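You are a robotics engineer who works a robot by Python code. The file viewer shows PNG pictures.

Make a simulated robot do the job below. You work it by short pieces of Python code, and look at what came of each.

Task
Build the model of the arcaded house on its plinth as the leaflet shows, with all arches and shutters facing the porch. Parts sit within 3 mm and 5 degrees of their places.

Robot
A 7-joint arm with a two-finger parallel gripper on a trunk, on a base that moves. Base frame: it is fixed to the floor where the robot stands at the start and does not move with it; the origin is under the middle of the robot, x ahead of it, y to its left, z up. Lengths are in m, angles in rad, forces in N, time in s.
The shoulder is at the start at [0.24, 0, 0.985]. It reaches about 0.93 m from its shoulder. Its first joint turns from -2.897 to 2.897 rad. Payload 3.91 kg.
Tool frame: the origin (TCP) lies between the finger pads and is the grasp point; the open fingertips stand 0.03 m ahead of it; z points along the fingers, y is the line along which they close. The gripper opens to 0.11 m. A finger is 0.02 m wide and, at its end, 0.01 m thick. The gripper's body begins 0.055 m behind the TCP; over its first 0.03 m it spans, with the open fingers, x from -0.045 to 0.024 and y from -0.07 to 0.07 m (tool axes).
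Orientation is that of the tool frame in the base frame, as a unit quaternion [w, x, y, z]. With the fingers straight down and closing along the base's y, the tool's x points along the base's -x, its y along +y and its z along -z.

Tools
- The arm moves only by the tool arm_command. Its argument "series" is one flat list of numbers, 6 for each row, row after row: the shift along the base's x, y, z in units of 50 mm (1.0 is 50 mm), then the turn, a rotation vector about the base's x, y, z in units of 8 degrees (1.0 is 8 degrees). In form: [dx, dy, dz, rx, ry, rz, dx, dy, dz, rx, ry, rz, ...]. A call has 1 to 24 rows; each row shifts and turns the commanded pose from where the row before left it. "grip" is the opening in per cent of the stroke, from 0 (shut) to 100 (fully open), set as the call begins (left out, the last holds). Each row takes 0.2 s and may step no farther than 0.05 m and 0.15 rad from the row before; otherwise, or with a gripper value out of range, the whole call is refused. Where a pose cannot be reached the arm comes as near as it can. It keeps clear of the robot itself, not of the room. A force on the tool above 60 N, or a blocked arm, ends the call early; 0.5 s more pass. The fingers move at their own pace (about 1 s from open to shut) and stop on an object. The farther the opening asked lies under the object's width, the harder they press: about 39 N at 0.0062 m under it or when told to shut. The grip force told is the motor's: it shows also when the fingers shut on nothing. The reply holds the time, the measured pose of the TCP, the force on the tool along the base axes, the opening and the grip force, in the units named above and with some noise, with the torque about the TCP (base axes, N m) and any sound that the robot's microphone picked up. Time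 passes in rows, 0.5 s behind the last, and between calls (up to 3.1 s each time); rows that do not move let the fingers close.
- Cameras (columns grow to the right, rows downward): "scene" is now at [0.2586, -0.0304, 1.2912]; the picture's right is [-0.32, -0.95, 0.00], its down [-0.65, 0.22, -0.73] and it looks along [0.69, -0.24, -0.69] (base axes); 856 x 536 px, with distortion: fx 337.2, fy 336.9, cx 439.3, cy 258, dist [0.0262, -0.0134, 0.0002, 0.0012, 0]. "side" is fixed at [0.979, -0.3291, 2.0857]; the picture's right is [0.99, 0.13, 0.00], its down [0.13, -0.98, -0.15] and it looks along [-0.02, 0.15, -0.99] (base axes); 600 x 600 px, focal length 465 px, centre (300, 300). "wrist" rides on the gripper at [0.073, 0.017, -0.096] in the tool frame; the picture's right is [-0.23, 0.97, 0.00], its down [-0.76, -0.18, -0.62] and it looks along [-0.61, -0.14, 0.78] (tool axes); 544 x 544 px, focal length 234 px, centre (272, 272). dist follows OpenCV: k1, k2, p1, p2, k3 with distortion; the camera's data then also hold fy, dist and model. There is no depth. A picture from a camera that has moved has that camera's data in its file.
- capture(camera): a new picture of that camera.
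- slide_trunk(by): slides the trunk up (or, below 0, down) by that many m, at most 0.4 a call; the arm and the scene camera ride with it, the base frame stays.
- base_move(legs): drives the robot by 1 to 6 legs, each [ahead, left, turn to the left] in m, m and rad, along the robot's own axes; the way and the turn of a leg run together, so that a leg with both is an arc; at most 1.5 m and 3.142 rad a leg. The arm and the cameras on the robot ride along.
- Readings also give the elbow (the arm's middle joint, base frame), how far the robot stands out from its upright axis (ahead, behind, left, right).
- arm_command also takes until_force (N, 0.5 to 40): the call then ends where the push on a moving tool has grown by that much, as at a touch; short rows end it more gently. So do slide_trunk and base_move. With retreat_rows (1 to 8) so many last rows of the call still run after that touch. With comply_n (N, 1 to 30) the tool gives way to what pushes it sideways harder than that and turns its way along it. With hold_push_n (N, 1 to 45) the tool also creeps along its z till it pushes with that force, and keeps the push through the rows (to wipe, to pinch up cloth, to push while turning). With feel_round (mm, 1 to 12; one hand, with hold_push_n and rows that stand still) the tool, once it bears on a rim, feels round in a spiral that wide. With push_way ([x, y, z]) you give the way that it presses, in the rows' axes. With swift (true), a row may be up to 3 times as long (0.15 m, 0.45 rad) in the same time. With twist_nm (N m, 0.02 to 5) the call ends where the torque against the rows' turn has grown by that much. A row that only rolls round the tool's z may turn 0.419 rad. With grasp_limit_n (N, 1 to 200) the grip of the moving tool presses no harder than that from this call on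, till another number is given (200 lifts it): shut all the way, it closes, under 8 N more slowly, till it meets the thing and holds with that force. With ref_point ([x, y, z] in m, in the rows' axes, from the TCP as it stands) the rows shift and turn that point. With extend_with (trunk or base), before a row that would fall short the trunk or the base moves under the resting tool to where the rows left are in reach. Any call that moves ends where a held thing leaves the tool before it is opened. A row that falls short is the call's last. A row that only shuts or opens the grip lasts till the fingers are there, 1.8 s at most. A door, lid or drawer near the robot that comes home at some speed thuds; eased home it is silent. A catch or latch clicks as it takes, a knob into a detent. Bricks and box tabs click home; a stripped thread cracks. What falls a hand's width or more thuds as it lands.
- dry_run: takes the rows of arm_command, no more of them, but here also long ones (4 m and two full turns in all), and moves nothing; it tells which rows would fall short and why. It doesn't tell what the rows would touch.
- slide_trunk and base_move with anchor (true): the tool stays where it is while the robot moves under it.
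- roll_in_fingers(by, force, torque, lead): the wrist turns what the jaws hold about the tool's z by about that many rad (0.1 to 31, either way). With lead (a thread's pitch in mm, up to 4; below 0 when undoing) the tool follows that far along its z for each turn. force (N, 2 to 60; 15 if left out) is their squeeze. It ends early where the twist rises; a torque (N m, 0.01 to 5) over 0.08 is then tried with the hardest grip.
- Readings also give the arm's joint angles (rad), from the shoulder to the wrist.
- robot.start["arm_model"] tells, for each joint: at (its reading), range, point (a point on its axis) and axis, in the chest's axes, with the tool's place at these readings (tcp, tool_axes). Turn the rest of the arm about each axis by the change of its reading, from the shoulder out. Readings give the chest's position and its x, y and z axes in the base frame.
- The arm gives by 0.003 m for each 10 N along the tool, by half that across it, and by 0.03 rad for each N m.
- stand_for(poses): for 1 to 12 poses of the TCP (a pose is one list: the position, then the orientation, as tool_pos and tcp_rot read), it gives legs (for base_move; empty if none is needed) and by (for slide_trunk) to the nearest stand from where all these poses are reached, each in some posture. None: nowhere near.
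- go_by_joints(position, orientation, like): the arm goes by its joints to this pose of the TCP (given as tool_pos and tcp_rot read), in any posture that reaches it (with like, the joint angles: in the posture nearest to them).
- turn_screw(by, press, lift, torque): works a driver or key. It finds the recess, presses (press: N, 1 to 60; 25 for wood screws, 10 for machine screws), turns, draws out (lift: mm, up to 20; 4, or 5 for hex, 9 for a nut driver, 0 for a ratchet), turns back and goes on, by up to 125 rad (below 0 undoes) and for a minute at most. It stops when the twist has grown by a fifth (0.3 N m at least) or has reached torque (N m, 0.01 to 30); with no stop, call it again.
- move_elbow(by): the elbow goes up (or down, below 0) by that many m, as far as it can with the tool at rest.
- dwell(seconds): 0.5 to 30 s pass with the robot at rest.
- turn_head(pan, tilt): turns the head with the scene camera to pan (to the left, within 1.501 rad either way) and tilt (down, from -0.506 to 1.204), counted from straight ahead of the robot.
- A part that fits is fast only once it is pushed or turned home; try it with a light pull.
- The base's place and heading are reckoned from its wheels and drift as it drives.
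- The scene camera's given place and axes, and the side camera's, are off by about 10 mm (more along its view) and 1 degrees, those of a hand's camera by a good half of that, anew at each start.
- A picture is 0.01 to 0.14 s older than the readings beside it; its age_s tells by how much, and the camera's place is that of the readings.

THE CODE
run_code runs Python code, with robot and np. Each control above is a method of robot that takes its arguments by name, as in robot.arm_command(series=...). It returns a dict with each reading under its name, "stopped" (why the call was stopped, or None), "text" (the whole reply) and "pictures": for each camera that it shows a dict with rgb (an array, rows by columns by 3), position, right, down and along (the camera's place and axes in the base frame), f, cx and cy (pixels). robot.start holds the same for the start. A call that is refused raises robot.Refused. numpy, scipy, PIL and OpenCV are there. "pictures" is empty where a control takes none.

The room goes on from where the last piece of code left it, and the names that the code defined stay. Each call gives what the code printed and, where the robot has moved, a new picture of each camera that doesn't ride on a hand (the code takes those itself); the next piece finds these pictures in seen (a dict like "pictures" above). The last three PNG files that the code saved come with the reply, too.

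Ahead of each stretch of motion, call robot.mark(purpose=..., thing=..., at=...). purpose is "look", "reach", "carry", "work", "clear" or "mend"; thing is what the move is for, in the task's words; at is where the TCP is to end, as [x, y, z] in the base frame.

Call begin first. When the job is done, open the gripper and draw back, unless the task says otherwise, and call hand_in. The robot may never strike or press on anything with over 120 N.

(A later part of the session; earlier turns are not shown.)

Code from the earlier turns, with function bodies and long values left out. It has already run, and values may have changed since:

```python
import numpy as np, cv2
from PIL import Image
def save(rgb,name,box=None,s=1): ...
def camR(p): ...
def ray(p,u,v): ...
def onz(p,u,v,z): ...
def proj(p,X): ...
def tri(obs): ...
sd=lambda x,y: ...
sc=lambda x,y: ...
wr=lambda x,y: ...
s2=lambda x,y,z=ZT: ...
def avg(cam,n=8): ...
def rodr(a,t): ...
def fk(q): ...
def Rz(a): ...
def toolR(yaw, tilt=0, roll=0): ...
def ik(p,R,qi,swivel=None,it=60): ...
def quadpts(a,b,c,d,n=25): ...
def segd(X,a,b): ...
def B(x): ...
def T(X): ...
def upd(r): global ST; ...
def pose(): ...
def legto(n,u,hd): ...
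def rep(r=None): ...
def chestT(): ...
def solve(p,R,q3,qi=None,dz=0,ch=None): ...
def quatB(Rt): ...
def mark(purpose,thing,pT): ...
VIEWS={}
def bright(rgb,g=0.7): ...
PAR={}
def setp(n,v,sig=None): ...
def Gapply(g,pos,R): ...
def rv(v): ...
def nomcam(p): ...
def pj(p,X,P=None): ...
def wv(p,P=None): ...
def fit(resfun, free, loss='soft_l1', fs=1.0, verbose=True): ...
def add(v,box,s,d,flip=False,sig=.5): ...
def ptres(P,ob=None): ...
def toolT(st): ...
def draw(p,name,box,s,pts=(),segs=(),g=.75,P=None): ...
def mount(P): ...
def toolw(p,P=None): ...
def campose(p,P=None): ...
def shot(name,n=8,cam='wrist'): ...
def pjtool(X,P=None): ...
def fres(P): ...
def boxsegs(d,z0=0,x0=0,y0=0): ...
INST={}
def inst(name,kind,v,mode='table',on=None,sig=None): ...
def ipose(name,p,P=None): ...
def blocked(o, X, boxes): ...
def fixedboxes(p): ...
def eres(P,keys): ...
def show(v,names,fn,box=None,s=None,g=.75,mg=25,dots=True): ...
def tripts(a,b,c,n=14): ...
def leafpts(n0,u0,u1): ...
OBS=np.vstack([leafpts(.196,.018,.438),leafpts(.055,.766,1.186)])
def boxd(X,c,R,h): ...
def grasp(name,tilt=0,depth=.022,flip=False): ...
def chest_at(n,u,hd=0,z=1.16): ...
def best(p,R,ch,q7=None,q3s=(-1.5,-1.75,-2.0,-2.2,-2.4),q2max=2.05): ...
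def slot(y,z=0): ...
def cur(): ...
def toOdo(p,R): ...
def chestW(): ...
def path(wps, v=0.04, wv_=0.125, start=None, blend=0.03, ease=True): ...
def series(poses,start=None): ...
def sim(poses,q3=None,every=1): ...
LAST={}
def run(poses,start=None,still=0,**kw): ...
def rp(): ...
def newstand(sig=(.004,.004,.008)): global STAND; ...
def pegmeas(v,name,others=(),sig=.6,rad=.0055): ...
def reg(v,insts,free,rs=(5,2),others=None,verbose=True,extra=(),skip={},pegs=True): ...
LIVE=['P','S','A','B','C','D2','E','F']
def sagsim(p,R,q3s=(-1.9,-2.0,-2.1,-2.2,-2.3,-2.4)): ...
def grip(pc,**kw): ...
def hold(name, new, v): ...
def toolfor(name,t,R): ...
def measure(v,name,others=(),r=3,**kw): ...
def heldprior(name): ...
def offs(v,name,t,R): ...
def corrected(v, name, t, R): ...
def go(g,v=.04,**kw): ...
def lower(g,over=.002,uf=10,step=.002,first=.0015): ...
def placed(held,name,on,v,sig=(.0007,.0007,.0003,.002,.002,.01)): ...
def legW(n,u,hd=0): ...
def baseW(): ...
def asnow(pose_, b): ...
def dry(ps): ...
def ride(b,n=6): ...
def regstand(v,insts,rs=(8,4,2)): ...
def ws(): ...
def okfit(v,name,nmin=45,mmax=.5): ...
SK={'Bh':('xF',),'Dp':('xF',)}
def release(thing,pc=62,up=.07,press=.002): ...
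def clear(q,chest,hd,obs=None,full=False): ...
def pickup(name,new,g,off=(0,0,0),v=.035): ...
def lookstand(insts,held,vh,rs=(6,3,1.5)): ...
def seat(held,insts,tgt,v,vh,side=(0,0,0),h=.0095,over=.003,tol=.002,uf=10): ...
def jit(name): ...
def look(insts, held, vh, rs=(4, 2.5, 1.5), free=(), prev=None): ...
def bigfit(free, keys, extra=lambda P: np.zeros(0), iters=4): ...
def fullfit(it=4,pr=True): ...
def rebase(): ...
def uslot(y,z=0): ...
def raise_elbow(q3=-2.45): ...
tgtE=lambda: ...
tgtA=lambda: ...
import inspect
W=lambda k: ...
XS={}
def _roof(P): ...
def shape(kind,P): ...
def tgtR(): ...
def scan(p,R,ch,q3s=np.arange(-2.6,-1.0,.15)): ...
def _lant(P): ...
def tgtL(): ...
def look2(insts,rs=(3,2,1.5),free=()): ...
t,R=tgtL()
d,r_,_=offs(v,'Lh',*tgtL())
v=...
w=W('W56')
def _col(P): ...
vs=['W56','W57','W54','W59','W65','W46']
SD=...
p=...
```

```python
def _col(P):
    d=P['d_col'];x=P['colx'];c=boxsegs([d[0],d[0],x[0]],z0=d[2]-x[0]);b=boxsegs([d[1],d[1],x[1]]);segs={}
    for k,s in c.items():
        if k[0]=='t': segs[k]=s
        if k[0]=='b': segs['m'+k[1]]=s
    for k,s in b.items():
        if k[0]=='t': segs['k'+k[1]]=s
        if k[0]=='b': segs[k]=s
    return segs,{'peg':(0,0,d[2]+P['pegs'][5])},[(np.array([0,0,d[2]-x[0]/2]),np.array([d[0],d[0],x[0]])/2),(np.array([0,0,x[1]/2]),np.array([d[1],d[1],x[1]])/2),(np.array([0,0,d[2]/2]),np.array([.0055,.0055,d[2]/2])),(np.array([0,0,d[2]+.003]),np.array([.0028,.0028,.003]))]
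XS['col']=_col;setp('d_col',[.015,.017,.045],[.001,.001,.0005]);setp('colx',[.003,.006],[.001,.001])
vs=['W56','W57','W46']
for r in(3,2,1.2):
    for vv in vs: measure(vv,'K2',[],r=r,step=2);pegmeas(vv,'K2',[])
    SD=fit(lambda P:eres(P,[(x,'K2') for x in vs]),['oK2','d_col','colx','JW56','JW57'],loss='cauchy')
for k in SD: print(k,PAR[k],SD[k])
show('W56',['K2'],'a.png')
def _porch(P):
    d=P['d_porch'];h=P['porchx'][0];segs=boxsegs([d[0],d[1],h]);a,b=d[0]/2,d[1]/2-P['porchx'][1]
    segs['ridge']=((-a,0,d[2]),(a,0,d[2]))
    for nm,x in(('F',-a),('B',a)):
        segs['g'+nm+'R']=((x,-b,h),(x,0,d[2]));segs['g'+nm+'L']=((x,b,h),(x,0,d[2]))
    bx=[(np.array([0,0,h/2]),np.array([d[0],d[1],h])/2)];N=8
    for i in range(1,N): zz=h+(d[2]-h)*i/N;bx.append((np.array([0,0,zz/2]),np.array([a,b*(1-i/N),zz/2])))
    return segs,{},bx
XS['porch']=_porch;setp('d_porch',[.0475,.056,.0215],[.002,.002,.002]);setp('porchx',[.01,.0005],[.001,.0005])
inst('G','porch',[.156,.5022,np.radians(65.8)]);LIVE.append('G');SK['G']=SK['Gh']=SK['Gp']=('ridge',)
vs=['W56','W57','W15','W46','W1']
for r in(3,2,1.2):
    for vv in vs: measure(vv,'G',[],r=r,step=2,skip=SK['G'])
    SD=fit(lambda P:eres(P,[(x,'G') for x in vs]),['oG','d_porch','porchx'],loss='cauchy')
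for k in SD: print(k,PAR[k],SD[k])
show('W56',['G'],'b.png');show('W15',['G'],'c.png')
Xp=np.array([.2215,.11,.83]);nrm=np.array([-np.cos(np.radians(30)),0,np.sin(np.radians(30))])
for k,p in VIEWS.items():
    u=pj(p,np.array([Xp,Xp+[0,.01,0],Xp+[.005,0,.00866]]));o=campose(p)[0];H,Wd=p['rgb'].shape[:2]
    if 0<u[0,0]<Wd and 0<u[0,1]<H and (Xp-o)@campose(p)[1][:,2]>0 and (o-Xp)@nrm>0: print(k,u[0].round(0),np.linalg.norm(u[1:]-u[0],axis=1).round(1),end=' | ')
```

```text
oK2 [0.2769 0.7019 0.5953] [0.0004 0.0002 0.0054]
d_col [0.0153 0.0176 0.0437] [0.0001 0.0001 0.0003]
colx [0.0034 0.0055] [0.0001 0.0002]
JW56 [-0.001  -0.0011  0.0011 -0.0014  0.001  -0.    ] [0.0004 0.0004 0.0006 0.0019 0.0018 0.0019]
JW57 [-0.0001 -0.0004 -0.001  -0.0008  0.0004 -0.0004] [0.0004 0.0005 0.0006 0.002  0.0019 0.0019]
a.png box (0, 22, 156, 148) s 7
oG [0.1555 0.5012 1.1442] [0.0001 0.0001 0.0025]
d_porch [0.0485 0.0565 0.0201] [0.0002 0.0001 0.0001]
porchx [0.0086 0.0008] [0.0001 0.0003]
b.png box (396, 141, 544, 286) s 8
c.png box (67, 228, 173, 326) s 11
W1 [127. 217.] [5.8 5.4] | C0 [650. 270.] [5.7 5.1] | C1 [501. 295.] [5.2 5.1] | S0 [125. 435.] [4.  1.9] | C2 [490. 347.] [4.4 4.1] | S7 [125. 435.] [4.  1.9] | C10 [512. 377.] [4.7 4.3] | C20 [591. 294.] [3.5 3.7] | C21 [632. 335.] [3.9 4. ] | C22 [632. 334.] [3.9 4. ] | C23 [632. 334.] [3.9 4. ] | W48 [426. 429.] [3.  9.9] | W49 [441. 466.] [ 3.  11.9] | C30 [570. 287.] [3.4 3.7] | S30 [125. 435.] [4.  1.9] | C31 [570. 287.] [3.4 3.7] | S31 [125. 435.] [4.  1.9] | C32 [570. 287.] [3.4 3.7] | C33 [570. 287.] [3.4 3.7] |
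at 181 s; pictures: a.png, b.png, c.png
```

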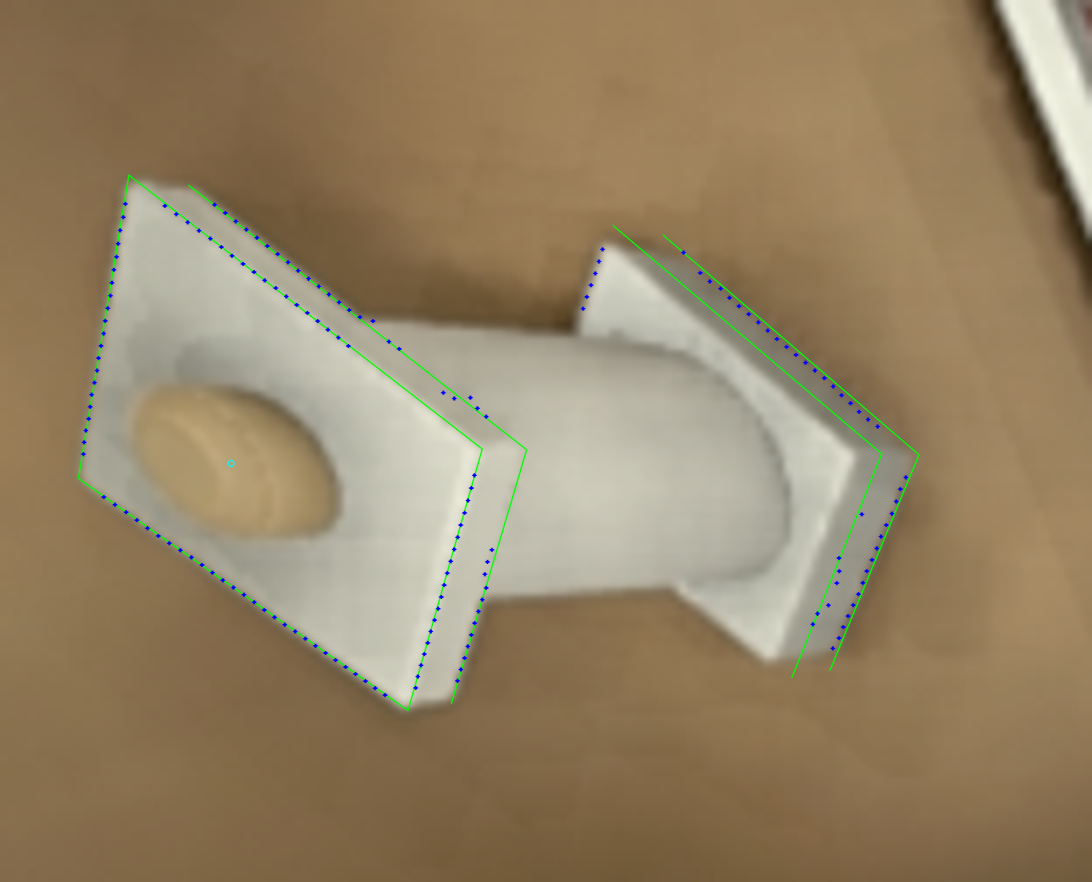

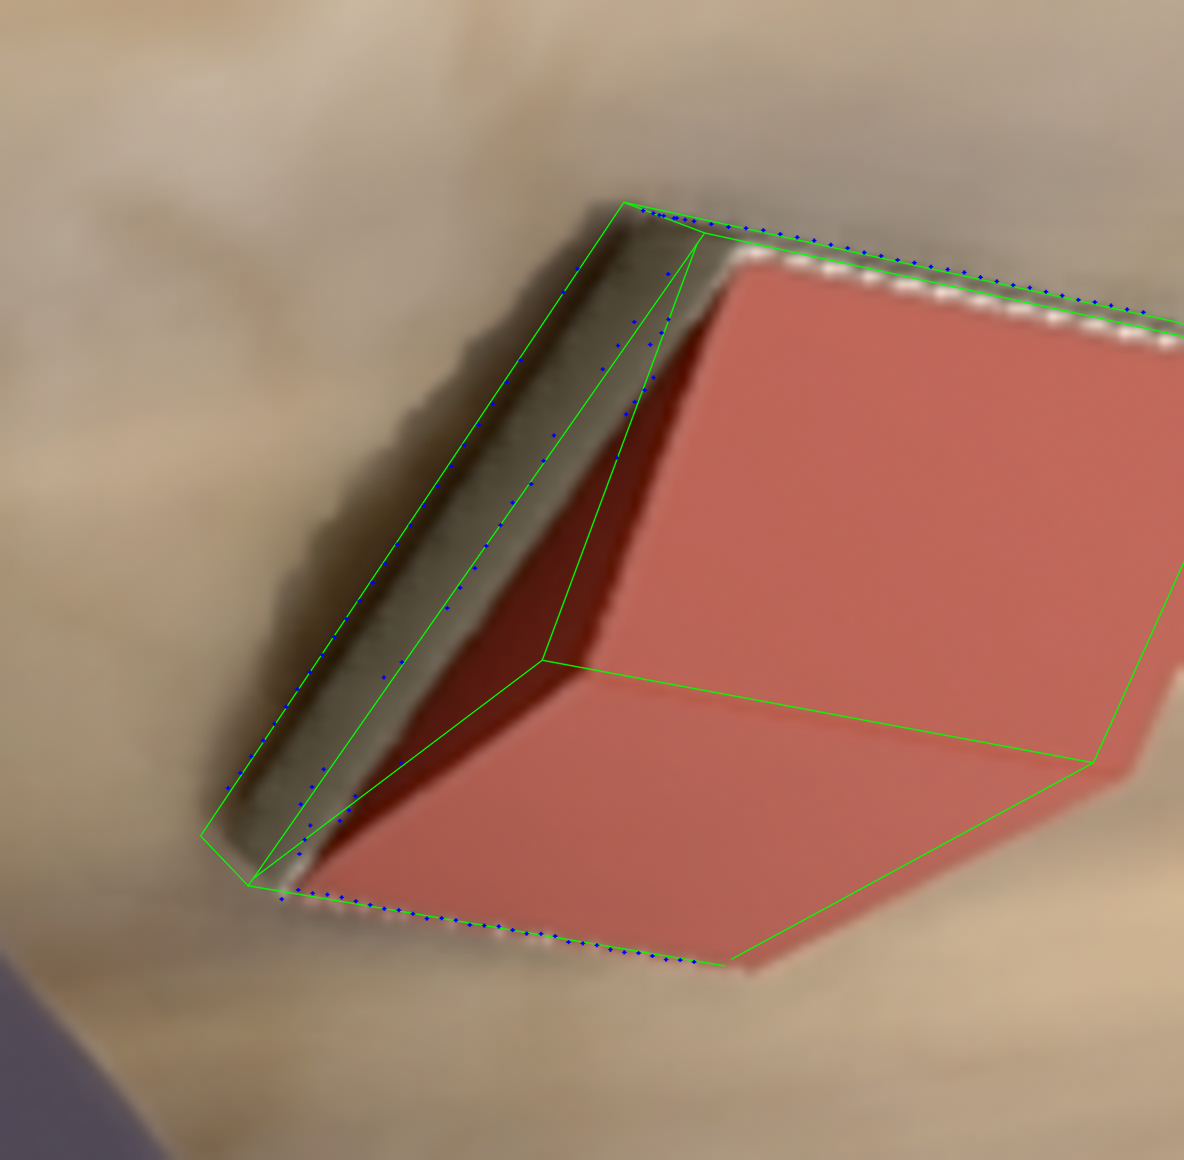

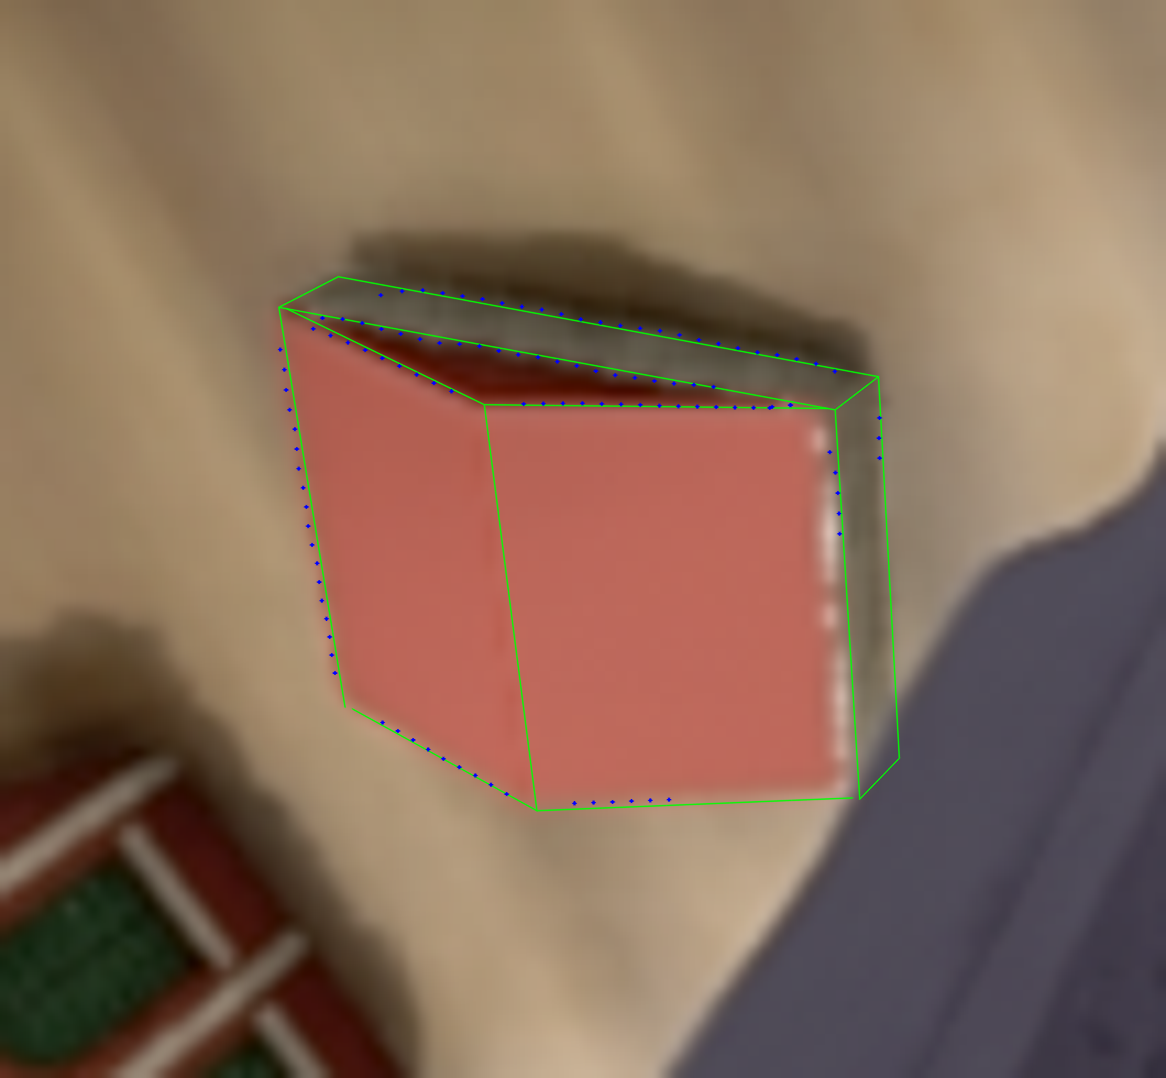

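```python
PAR['JW56']=np.array([-.0007,.0005,.0003,.0003,-.0004,-.0007]);PAR['JW57']=np.zeros(6)
def corners(kind,P):
    s=shape(kind,P)[0];return np.array([x for ab in s.values() for x in ab],float)
def cfit(name,obs,free,sig=.4,extra=[]):
    kind=INST[name]['kind'];A={}
    for vv,U in obs.items():
        t,R=ipose(name,VIEWS[vv]);C=corners(kind,PAR);o=campose(VIEWS[vv])[0];Q=pj(VIEWS[vv],t+C@R.T)
        own=[(t+R@c,R,h-.0003) for c,h in shape(kind,PAR)[2]];bl=blocked(o,t+C@R.T,own)
        A[vv]=[int(np.argmin(np.linalg.norm(Q-u,axis=1)+1e3*bl)) for u in U]
    def res(P):
        C=corners(kind,P);r=[]
        for vv,U in obs.items():
            t,R=ipose(name,VIEWS[vv],P);r.append(((pj(VIEWS[vv],t+C[A[vv]]@R.T,P)-U)/sig).ravel())
        return np.concatenate(r+[eres(P,extra)])
    SD=fit(res,free);print('res',(res(PAR)[:2*sum(len(U) for U in obs.values())]*sig).round(1))
    for k in SD: print(k,PAR[k],SD[k])
cv=lambda pts,o,s:np.array(pts,float)/s+o
setp('d_col',[.015,.017,.045],[.001,.001,.0005]);setp('colx',[.0033,.007],[.001,.002]);PAR['oK2']=np.array([.2769,.702,.5926])
cfit('K2',{'W56':cv([(147,143),(93,483),(460,748),(547,447),(222,150),(590,447),(518,735),(693,212),(975,455),(882,693),(1043,457),(952,680)],(0,30),8)},['oK2','d_col','colx'])
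setp('d_porch',[.0475,.056,.0215],[.002,.002,.002]);setp('porchx',[.01,.0005],[.001,.0005]);PAR['oG']=np.array([.156,.5022,np.radians(65.8)])
cfit('G',{'W56':cv([(672,150),(155,880),(687,968),(497,630),(1108,745),(560,110),(95,810)],(414,155),9),'W57':cv([(785,88),(135,882),(965,147),(215,982),(835,1078),(703,735)],(434,175),9),'W15':cv([(277,310),(335,695),(825,415),(848,797),(488,408),(538,803),(868,372)],(67,228),11)},['oG','d_porch','porchx','JW57','JW15'])
show('W56',['K2'],'a.png',dots=False);show('W56',['G'],'b.png',dots=False)
# rectify the plan on the leaflet
def rect(vn,u0=.235,u1=.018,s0=0.0,s1=.12,res=.00025):
    a=np.array([.1958,0,.7827]);up=np.array([.3455-.1954,0,1.0446-.7827]);up/=np.linalg.norm(up)
    uu,ss=np.meshgrid(np.arange(u0,u1,-res),np.arange(s1,s0,-res));X=a+ss[...,None]*up+uu[...,None]*[0,1,0]
    U=pj(VIEWS[vn],X.reshape(-1,3)).reshape(*uu.shape,2).astype(np.float32)-.5
    return cv2.remap(bright(VIEWS[vn]['rgb'],.8),U[...,0],U[...,1],cv2.INTER_CUBIC)
Image.fromarray(np.vstack([np.hstack([rect('W1'),rect('C0')]),np.hstack([rect('C1'),rect('C10')])])).save('c.png')
```

```text
res [ 0.  -0.3 -0.2 -0.1  0.3 -0.6 -0.3  0.  -0.2  0.3  1.2  0.2 -0.3 -0.  -0.2  0.5  0.1 -0.   0.1 -0.   0.1 -0.1  0.1  0.2]
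oK2 [0.2771 0.7025 0.5977] [0.0001 0.0002 0.0041]
d_col [0.0149 0.0158 0.0445] [0.0001 0.0001 0.0002]
colx [0.0036 0.0084] [0.0002 0.0003]
res [ 0.3  0.1  0.2 -0.1 -0.2 -0.  -0.2  0.1 -0.1 -0.1  0.4 -0.1 -0.6  0.2  0.5 -0.2 -0.7  0.1 -0.4  0.5  0.6 -0.4  0.2  0.1 -0.1 -0.   0.   0.1  0.6  0.6 -0.1
 -0.3  0.1 -0.5 -1.1  0.  -0.9  0.1  0.8 -0. ]
oG [0.1562 0.5024 1.1452] [0.0002 0.0002 0.0032]
d_porch [0.047  0.0553 0.0219] [0.0003 0.0002 0.0002]
porchx [0.0102 0.0001] [0.0002 0.0002]
JW57 [-0.0004 -0.0004  0.0002 -0.0006  0.0002  0.0001] [0.0004 0.0004 0.0004 0.0019 0.0018 0.0018]
JW15 [-0.0002  0.0004  0.0002  0.0004  0.0004  0.    ] [0.0005 0.0004 0.0006 0.0019 0.0017 0.0017]
a.png box (0, 22, 155, 147) s 7
b.png box (398, 142, 544, 287) s 8
at 181 s; pictures: a.png, b.png, c.png
```

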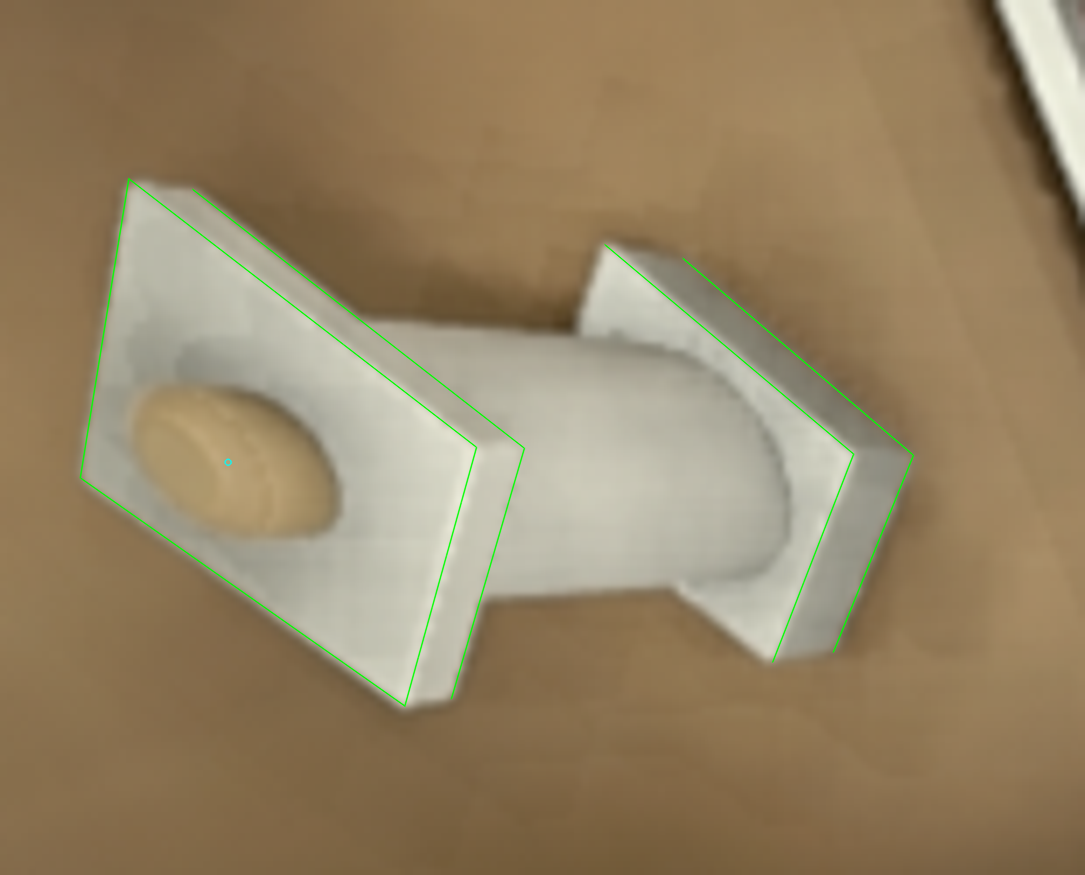

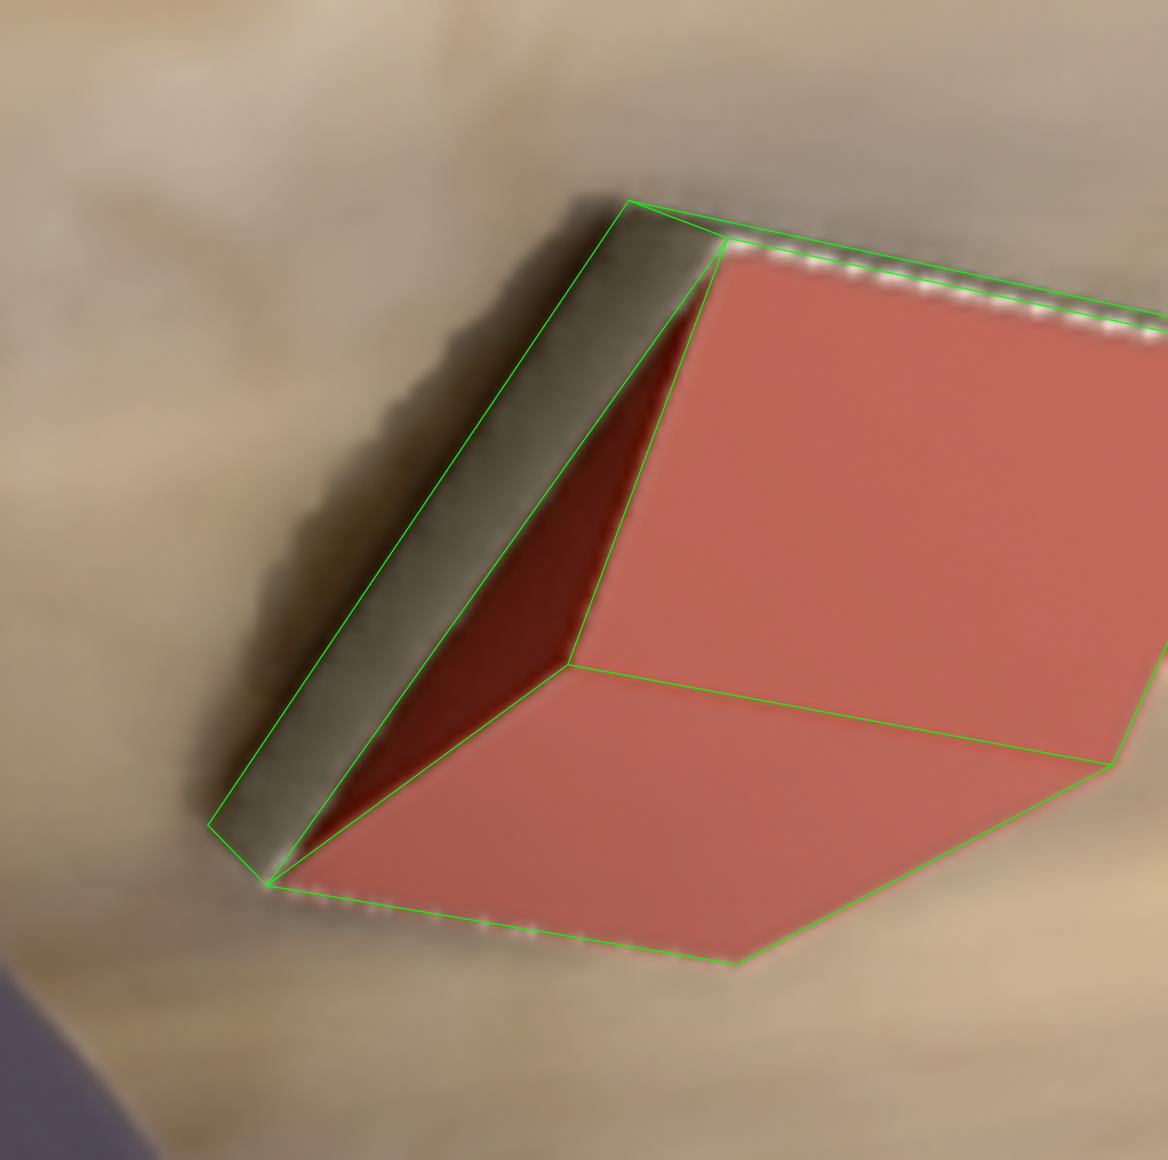

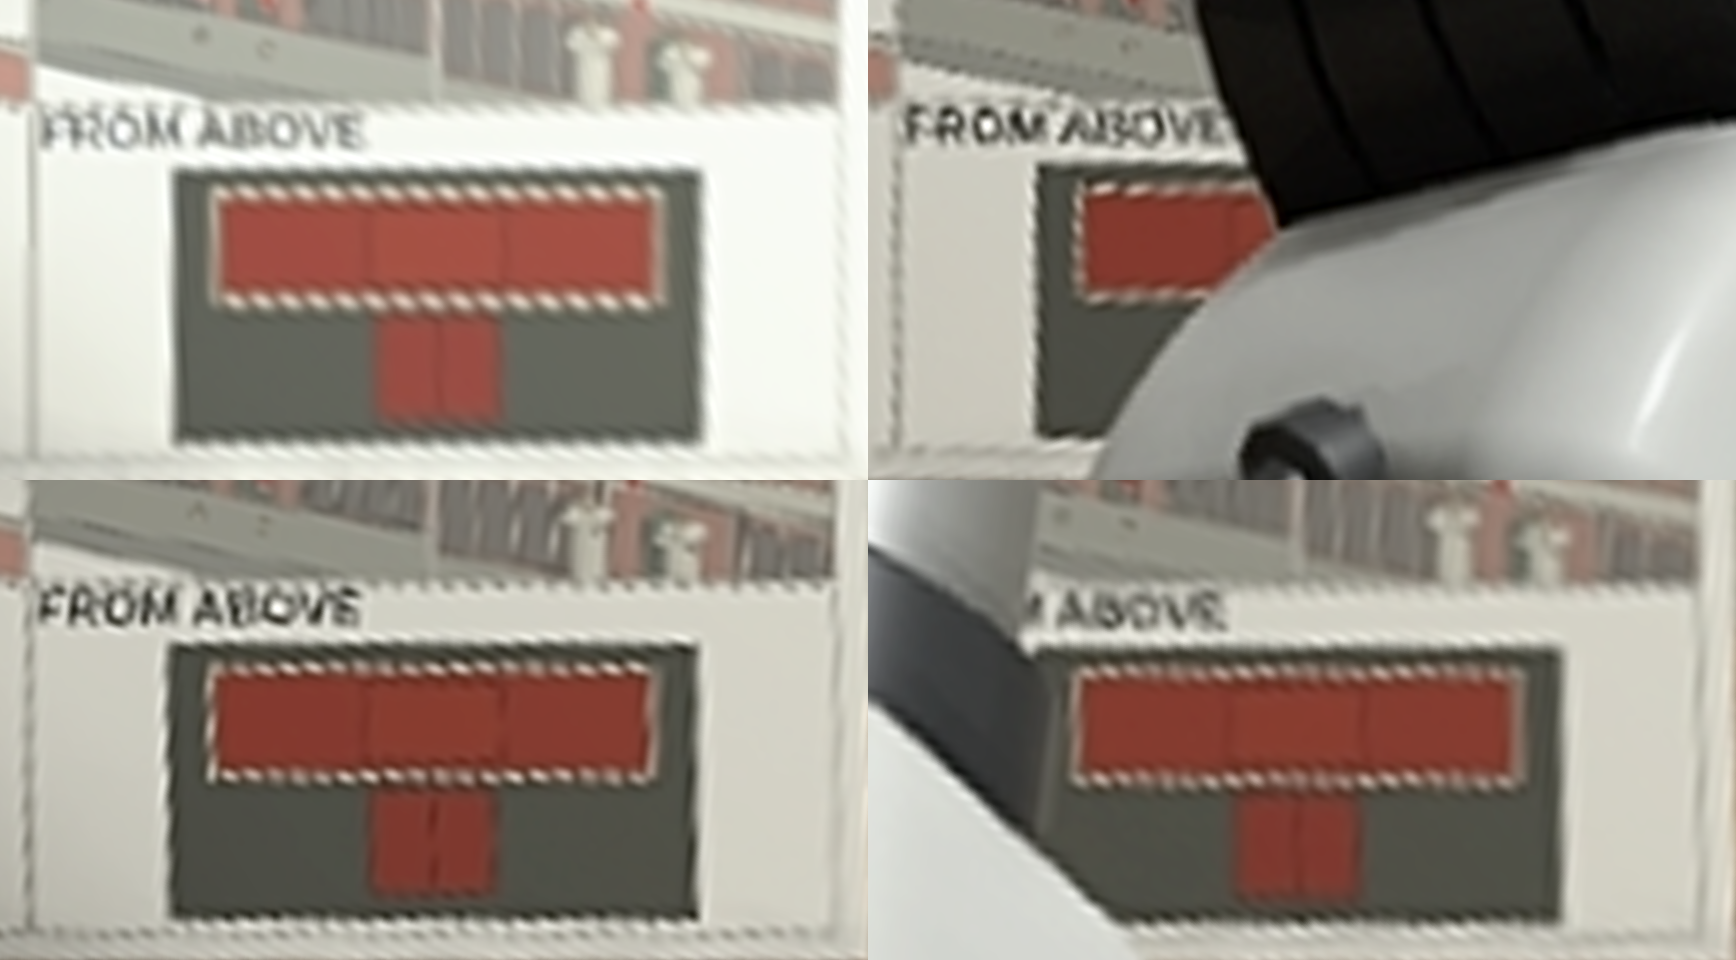

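```python
from scipy.ndimage import gaussian_filter1d
for vn in['W1','C1','C10','C2','C31']:
    im=rect(vn).astype(float)
    def edges(x0,x1,f):
        pr=f(im[:,x0:x1]).mean(1);g=gaussian_filter1d(pr,2,order=1);pk=[i for i in range(150,470) if abs(g[i])>abs(g[i-1]) and abs(g[i])>=abs(g[i+1]) and abs(g[i])>.2*np.abs(g[150:470]).max()]
        return [(i,int(np.sign(g[i]))) for i in pk]
    print(vn,'lum side',edges(260,340,lambda a:a.sum(2)),edges(530,610,lambda a:a.sum(2)))
    print('   red mid',edges(385,485,lambda a:a[...,0]-a[...,1]),'red side',edges(260,340,lambda a:a[...,0]-a[...,1]),edges(530,610,lambda a:a[...,0]-a[...,1]))
def rect2(vn,u0=.235,u1=.018,s0=0.10,s1=.21,res=.00018):
    return rect(vn,u0,u1,s0,s1,res)
Image.fromarray(np.vstack([rect2('W1'),rect2('C1')])).save('a.png')
```

```text
W1 lum side [(169, -1), (185, 1), (198, -1), (294, 1), (307, -1), (443, 1)] [(169, -1), (186, 1), (199, -1), (294, 1), (307, -1), (444, 1)]
   red mid [(201, 1), (291, -1), (315, 1), (420, -1)] red side [(199, 1), (293, -1)] [(200, 1), (293, -1)]
C1 lum side [(163, -1), (183, 1), (192, -1), (290, 1), (302, -1), (439, 1), (450, -1)] [(162, -1), (183, 1), (194, -1), (290, 1), (300, -1), (439, 1), (450, -1), (460, 1)]
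   red mid [(193, 1), (288, -1), (310, 1), (414, -1)] red side [(193, 1), (291, -1)] [(193, 1), (290, -1)]
C10 lum side [(166, -1), (184, 1), (198, -1), (292, 1), (306, -1), (443, 1)] [(167, -1), (184, 1), (197, -1), (292, 1), (305, -1), (444, 1)]
   red mid [(197, 1), (292, -1), (315, 1), (418, -1)] red side [(197, 1), (294, -1)] [(197, 1), (294, -1)]
C2 lum side [(163, -1), (183, 1), (196, -1), (291, 1), (304, -1), (439, 1)] [(165, -1), (181, 1), (194, -1), (289, 1), (302, -1), (441, 1)]
   red mid [(195, 1), (288, -1), (312, 1), (415, -1)] red side [(195, 1), (293, -1)] [(194, 1), (290, -1)]
C31 lum side [(165, -1), (181, 1), (194, -1), (288, 1), (305, -1), (438, 1)] [(164, -1), (182, 1), (198, -1), (290, 1), (304, -1), (441, 1)]
   red mid [(195, 1), (287, -1), (314, 1), (413, -1)] red side [(194, 1), (292, -1)] [(196, 1), (291, -1)]
at 181 s; pictures: a.png
```

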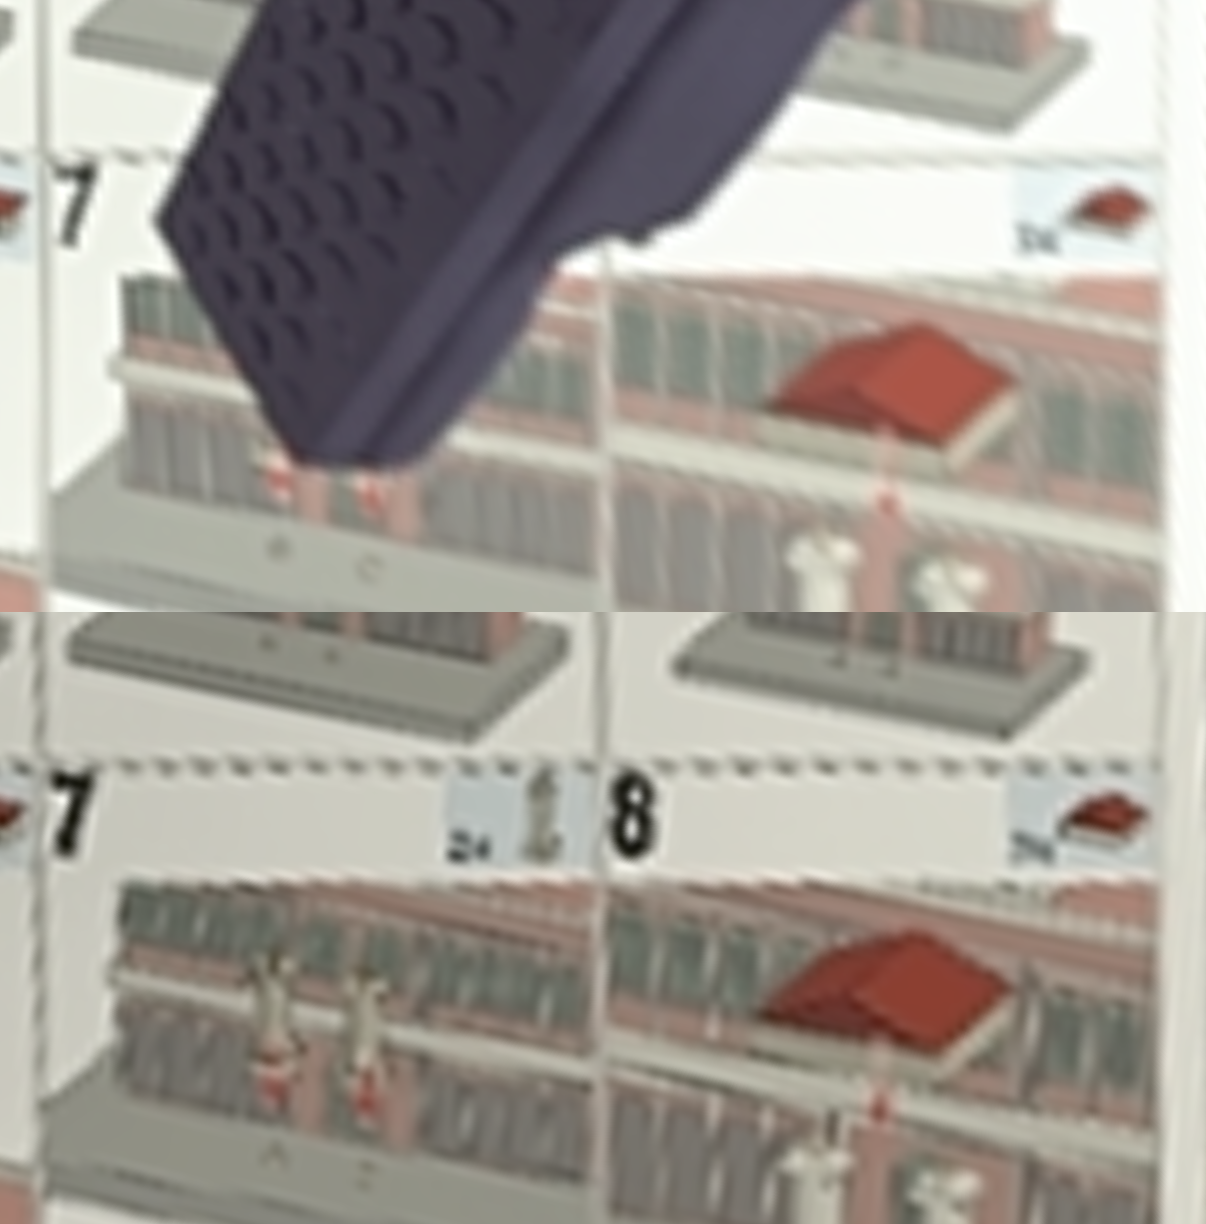

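```python
inst('K1','col',[.1605,.7245,.3]);LIVE.append('K1')
tiles=[]
for vn in['C31','S31','W29','W30','W57','W63','C0','C1','C2','C10']:
    u=pj(VIEWS[vn],np.array([.1605,.7245,.8]))[0];r=16 if vn[0]!='W' else 32
    a=np.array(Image.fromarray(bright(VIEWS[vn]['rgb'],.75)).crop((int(u[0]-r),int(u[1]-r),int(u[0]-r)+2*r,int(u[1]-r)+2*r)).resize((320,320),Image.BICUBIC));cv2.putText(a,vn,(5,20),0,.7,(255,255,0),2);tiles.append(a);print(vn,int(u[0]-r),int(u[1]-r),320/(2*r))
Image.fromarray(np.vstack([np.hstack(tiles[i:i+5]) for i in range(0,len(tiles),5)])).save('a.png')
save(bright(VIEWS['W57']['rgb'],.75),'b.png',(100,280,180,370),12)
```

```text
C31 314 394 10.0
S31 254 235 10.0
W29 62 356 5.0
W30 40 393 5.0
W57 113 293 5.0
W63 521 179 5.0
C0 334 225 10.0
C1 79 447 10.0
C2 152 479 10.0
C10 152 529 10.0
at 181 s; pictures: a.png, b.png
```

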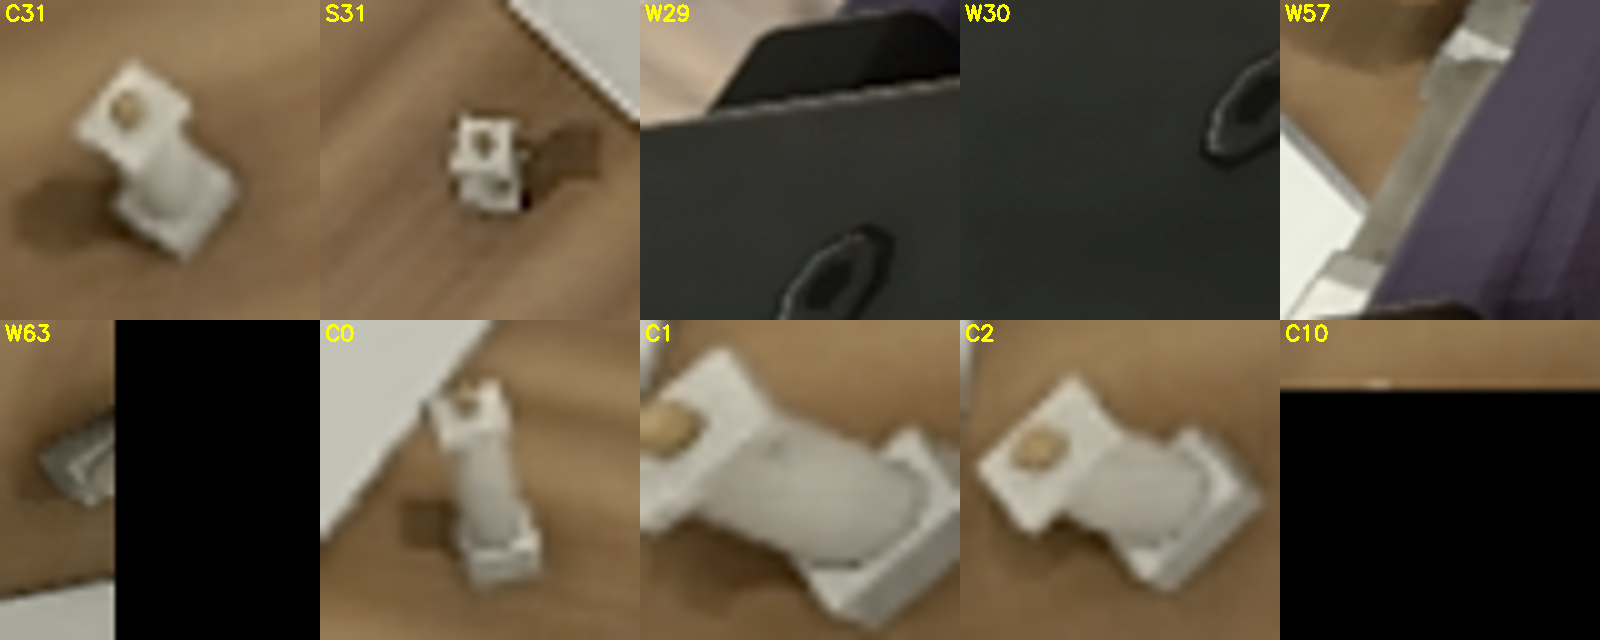

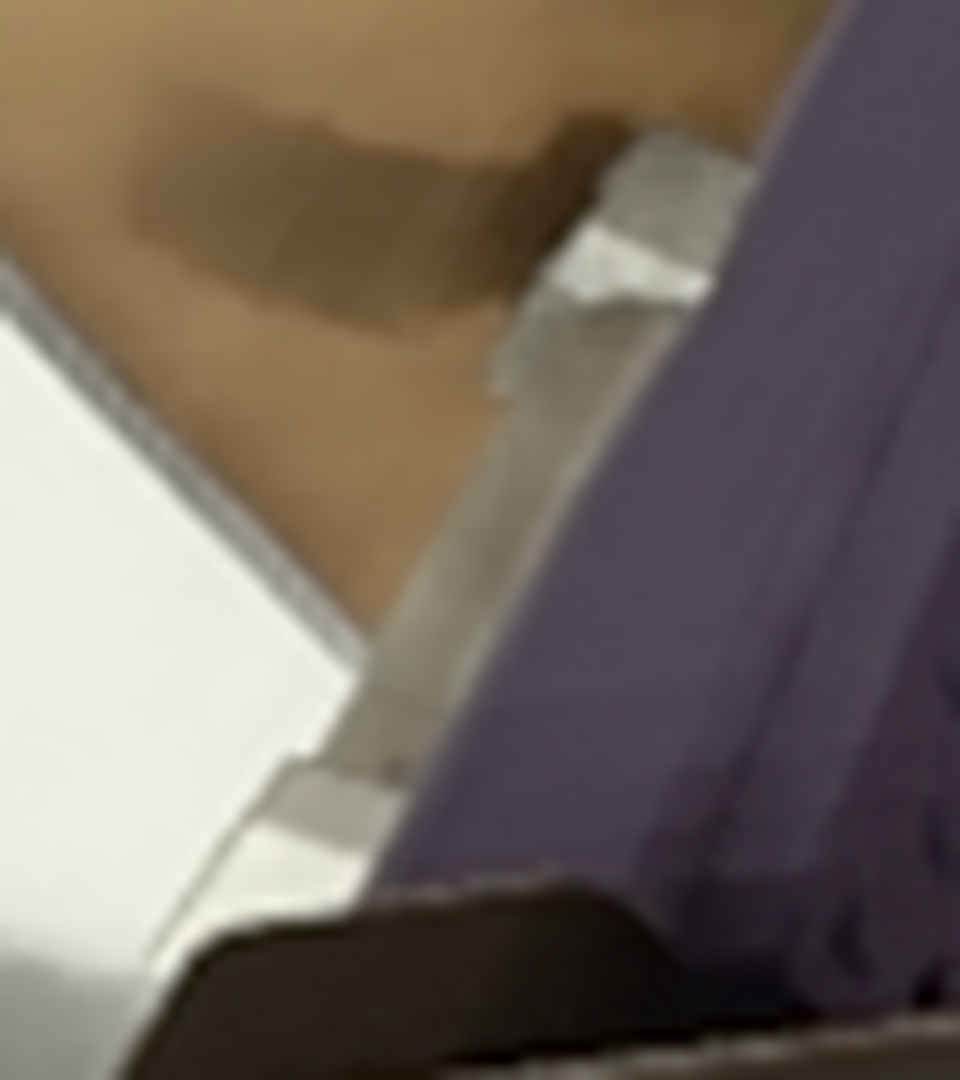

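```python
cs=np.array([onz(W('C2'),152+(a-960)/10,479+(b-320)/10,.823) for a,b in[(1073,372),(977,466),(1030,535)]]);print(cs,np.degrees(np.arctan2(*(cs[0]-cs[1])[1::-1])),np.degrees(np.arctan2(*(cs[2]-cs[1])[1::-1])))
cs=np.array([onz(W('C31'),314+a/10,394+b/10,.823) for a,b in[(135,60),(72,130),(125,170),(190,105)]]);print(cs.mean(0),np.degrees(np.arctan2(*(cs[0]-cs[1]+cs[3]-cs[2])[1::-1])),np.degrees(np.arctan2(*(cs[2]-cs[1]+cs[3]-cs[0])[1::-1])))
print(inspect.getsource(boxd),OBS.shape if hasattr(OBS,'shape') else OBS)
def housepts():
    pts=[]
    for k in LIVE:
        if k in('K1','K2','G','Kh','Gh'): continue
        t,R=ipose(k,None) if INST[k]['mode']!='held' else tgtL()
        for c_,h in shape(INST[k]['kind'],PAR)[2]:
            gr=np.stack(np.meshgrid(*[np.linspace(-x,x,max(2,int(2*x/.003)+1)) for x in h],indexing='ij'),-1).reshape(-1,3)
            gr=gr[(np.abs(np.abs(gr)-h)<1e-9).any(1)];pts.append(t+(gr+c_)@R.T)
    return np.vstack(pts)
HP=housepts();print(HP.shape,HP.min(0),HP.max(0))
def handclear(p,R,obs,w=.03):
    bx={'body':([0,0,-.087],[.026,.072,.032]),'bump':([-.028,0,-.105],[.03,.03,.05]),'cam':([.07,.017,-.112],[.032,.025,.035]),'neck':([0,0,-.17],[.045,.045,.05]),'f+':([0,w/2+.005,-.012],[.0105,.005,.043]),'f-':([0,-w/2-.005,-.012],[.0105,.005,.043]),'g+':([0,w/2+.009,-.025],[.012,.0095,.032]),'g-':([0,-w/2-.009,-.025],[.012,.0095,.032])}
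    return {k:round(float(boxd(obs,p+R@c_,R,np.array(h))),3) for k,(c_,h) in bx.items()}
def colgrasp(t,yaw,tilt,dep=.014):
    R=toolR(np.radians(yaw),np.radians(tilt));return t+[0,0,.0428]-(.03-dep)*R[:,2],R
tP,RP=ipose('P',None)
for yaw,sg in((0,-1),(180,1)):
    for tl in(15,20,25,30):
        p,R=colgrasp(tP+RP@[-.027,.0189,.0157],yaw,sg*tl);c_=handclear(p,R,HP);b_=best(p,R,chestW())
        print('place',yaw,sg*tl,c_,b_ and (b_[0],b_[2],b_[3]))
```

```text
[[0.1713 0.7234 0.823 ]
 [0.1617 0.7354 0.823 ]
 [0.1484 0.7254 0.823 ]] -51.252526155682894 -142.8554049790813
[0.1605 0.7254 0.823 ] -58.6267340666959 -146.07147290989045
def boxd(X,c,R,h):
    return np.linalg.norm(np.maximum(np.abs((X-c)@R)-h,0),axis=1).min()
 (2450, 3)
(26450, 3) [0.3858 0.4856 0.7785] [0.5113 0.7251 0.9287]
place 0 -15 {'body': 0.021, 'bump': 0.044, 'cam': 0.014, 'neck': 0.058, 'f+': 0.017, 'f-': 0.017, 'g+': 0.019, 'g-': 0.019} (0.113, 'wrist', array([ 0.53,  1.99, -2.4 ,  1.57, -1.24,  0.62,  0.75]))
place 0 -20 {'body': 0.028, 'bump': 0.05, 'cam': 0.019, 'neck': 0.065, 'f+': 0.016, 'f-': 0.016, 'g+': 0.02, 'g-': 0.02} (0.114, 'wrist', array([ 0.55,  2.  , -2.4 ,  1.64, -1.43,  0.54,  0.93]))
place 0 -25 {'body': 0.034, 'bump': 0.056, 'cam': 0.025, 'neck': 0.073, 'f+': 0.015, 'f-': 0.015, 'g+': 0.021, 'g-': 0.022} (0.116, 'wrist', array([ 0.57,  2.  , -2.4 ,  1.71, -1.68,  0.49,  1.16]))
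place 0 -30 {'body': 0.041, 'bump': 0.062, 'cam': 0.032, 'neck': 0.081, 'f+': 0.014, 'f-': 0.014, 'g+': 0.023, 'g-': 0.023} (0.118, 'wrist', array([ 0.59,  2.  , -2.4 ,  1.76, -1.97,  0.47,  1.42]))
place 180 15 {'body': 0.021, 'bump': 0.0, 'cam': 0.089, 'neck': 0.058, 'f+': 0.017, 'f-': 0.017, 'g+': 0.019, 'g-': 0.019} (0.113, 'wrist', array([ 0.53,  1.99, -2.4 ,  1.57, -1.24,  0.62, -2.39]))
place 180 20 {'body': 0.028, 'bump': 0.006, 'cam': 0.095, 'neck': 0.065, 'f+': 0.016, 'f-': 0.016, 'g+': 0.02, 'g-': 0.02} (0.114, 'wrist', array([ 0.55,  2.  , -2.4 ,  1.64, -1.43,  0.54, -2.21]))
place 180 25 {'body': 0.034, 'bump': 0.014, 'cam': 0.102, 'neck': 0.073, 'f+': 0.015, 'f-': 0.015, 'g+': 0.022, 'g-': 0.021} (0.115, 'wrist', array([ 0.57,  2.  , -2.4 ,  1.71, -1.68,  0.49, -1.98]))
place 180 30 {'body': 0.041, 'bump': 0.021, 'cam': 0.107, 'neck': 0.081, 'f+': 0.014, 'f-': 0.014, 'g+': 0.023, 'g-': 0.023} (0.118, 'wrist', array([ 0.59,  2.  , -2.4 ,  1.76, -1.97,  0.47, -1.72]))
at 181 s; pictures: none, as the robot has not moved
```

```python
PAR['oK1']=np.array([.1605,.7245,np.radians(35)])
for nm in('K2','K1'):
    t,_=ipose(nm,None)
    for yaw in(35,125,215,-55):
        for tl in(-20,-28,25):
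            p,R=colgrasp(t,yaw,tl);c_=handclear(p,R,OBS);k=min(c_,key=c_.get)
            o=[best(p,R,chestW(),q3s=(q3,)) for q3 in(-1.8,-2.1,-2.4)]
            print(nm,yaw,tl,k,c_[k],[(x[0],x[2]) if x else None for x in o],o[1] and o[1][3])
```

```text
K2 35 -20 neck 0.048 [(0.051, 'wrist'), (0.051, 'wrist'), None] [ 0.87  1.81 -2.1   2.11 -1.89  0.71  0.69]
K2 35 -28 body 0.05 [(0.051, 'body'), (0.051, 'body'), None] [ 0.96  1.75 -2.1   2.16 -2.12  0.64  0.8 ]
K2 35 25 neck 0.081 [(0.068, 'wrist'), (0.069, 'wrist'), (0.067, 'wrist')] [ 0.45  1.72 -2.1   1.57 -1.25  1.46  0.3 ]
K2 125 -20 cam 0.062 [(0.062, 'cam'), (0.062, 'cam'), (0.062, 'cam')] [ 0.74  1.77 -2.1   1.73 -1.02  0.98 -1.57]
K2 125 -28 cam 0.083 [(0.079, 'wrist'), (0.083, 'cam'), (0.083, 'cam')] [ 0.75  1.72 -2.1   1.65 -0.87  1.04 -1.72]
K2 125 25 neck 0.0 [(-0.037, 'wrist'), (-0.042, 'wrist'), None] [ 0.55  1.78 -2.1   2.02 -1.93  1.33 -0.69]
K2 215 -20 cam 0.059 [(0.059, 'cam'), (0.059, 'cam'), (0.059, 'cam')] [ 0.5   1.75 -2.1   1.64 -1.27  1.37 -2.82]
K2 215 -28 cam 0.058 [(0.058, 'cam'), (0.058, 'cam'), None] [ 0.43  1.7  -2.1   1.52 -1.23  1.52 -2.85]
K2 215 25 body 0.05 [(0.052, 'body'), (0.052, 'body'), None] [ 0.92  1.78 -2.1   2.14 -2.03  0.66 -2.38]
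K2 -55 -20 neck 0.0 [(-0.03, 'wrist'), (-0.031, 'wrist'), None] [ 0.57  1.8  -2.1   2.01 -1.85  1.24  2.39]
K2 -55 -28 neck 0.0 [(-0.041, 'wrist'), (-0.045, 'wrist'), (-0.053, 'wrist')] [ 0.53  1.76 -2.1   2.03 -1.97  1.39  2.49]
K2 -55 25 bump 0.113 [(0.087, 'wrist'), (0.097, 'wrist'), (0.111, 'wrist')] [ 0.75  1.74 -2.1   1.68 -0.92  1.01  1.48]
K1 35 -20 body 0.0 [None, (0.0, 'body'), None] [ 1.    1.72 -2.1   2.45 -2.22  0.9   0.99]
K1 35 -28 body 0.004 [None, (0.0, 'fing'), (0.0, 'fing')] [ 1.16  1.56 -2.1   2.5  -2.42  0.94  0.92]
K1 35 25 body 0.0 [(-0.027, 'wrist'), (-0.032, 'wrist'), (-0.034, 'wrist')] [ 0.54  1.78 -2.1   1.98 -1.29  1.35  0.6 ]
K1 125 -20 cam 0.0 [(0.0, 'cam'), (0.0, 'cam'), None] [ 0.88  1.81 -2.1   2.14 -1.25  0.85 -1.26]
K1 125 -28 cam 0.0 [(0.0, 'cam'), (0.0, 'cam'), (0.0, 'cam')] [ 0.91  1.76 -2.1   2.07 -1.08  0.88 -1.46]
K1 125 25 body 0.0 [None, (-0.028, 'neck'), None] [ 0.55  1.74 -2.1   2.34 -2.01  1.48 -0.38]
K1 215 -20 body 0.0 [(-0.039, 'wrist'), (-0.041, 'wrist'), None] [ 0.58  1.81 -2.1   2.04 -1.35  1.27 -2.51]
K1 215 -28 cam 0.0 [(-0.02, 'wrist'), (-0.025, 'wrist'), (-0.027, 'wrist')] [ 0.52  1.76 -2.1   1.94 -1.27  1.41 -2.55]
K1 215 25 body 0.0 [None, (0.0, 'body'), None] [ 1.09  1.63 -2.1   2.48 -2.35  0.92 -2.18]
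K1 -55 -20 body 0.0 [None, (-0.03, 'neck'), None] [ 0.59  1.78 -2.1   2.34 -1.96  1.36  2.71]
K1 -55 -28 body 0.0 [None, (-0.026, 'neck'), None] [ 0.53  1.7  -2.1   2.34 -2.04  1.56  2.78]
K1 -55 25 bump 0.027 [(0.035, 'body'), (0.035, 'body'), None] [ 0.9   1.78 -2.1   2.1  -1.14  0.86  1.75]
at 181 s; pictures: none, as the robot has not moved
```

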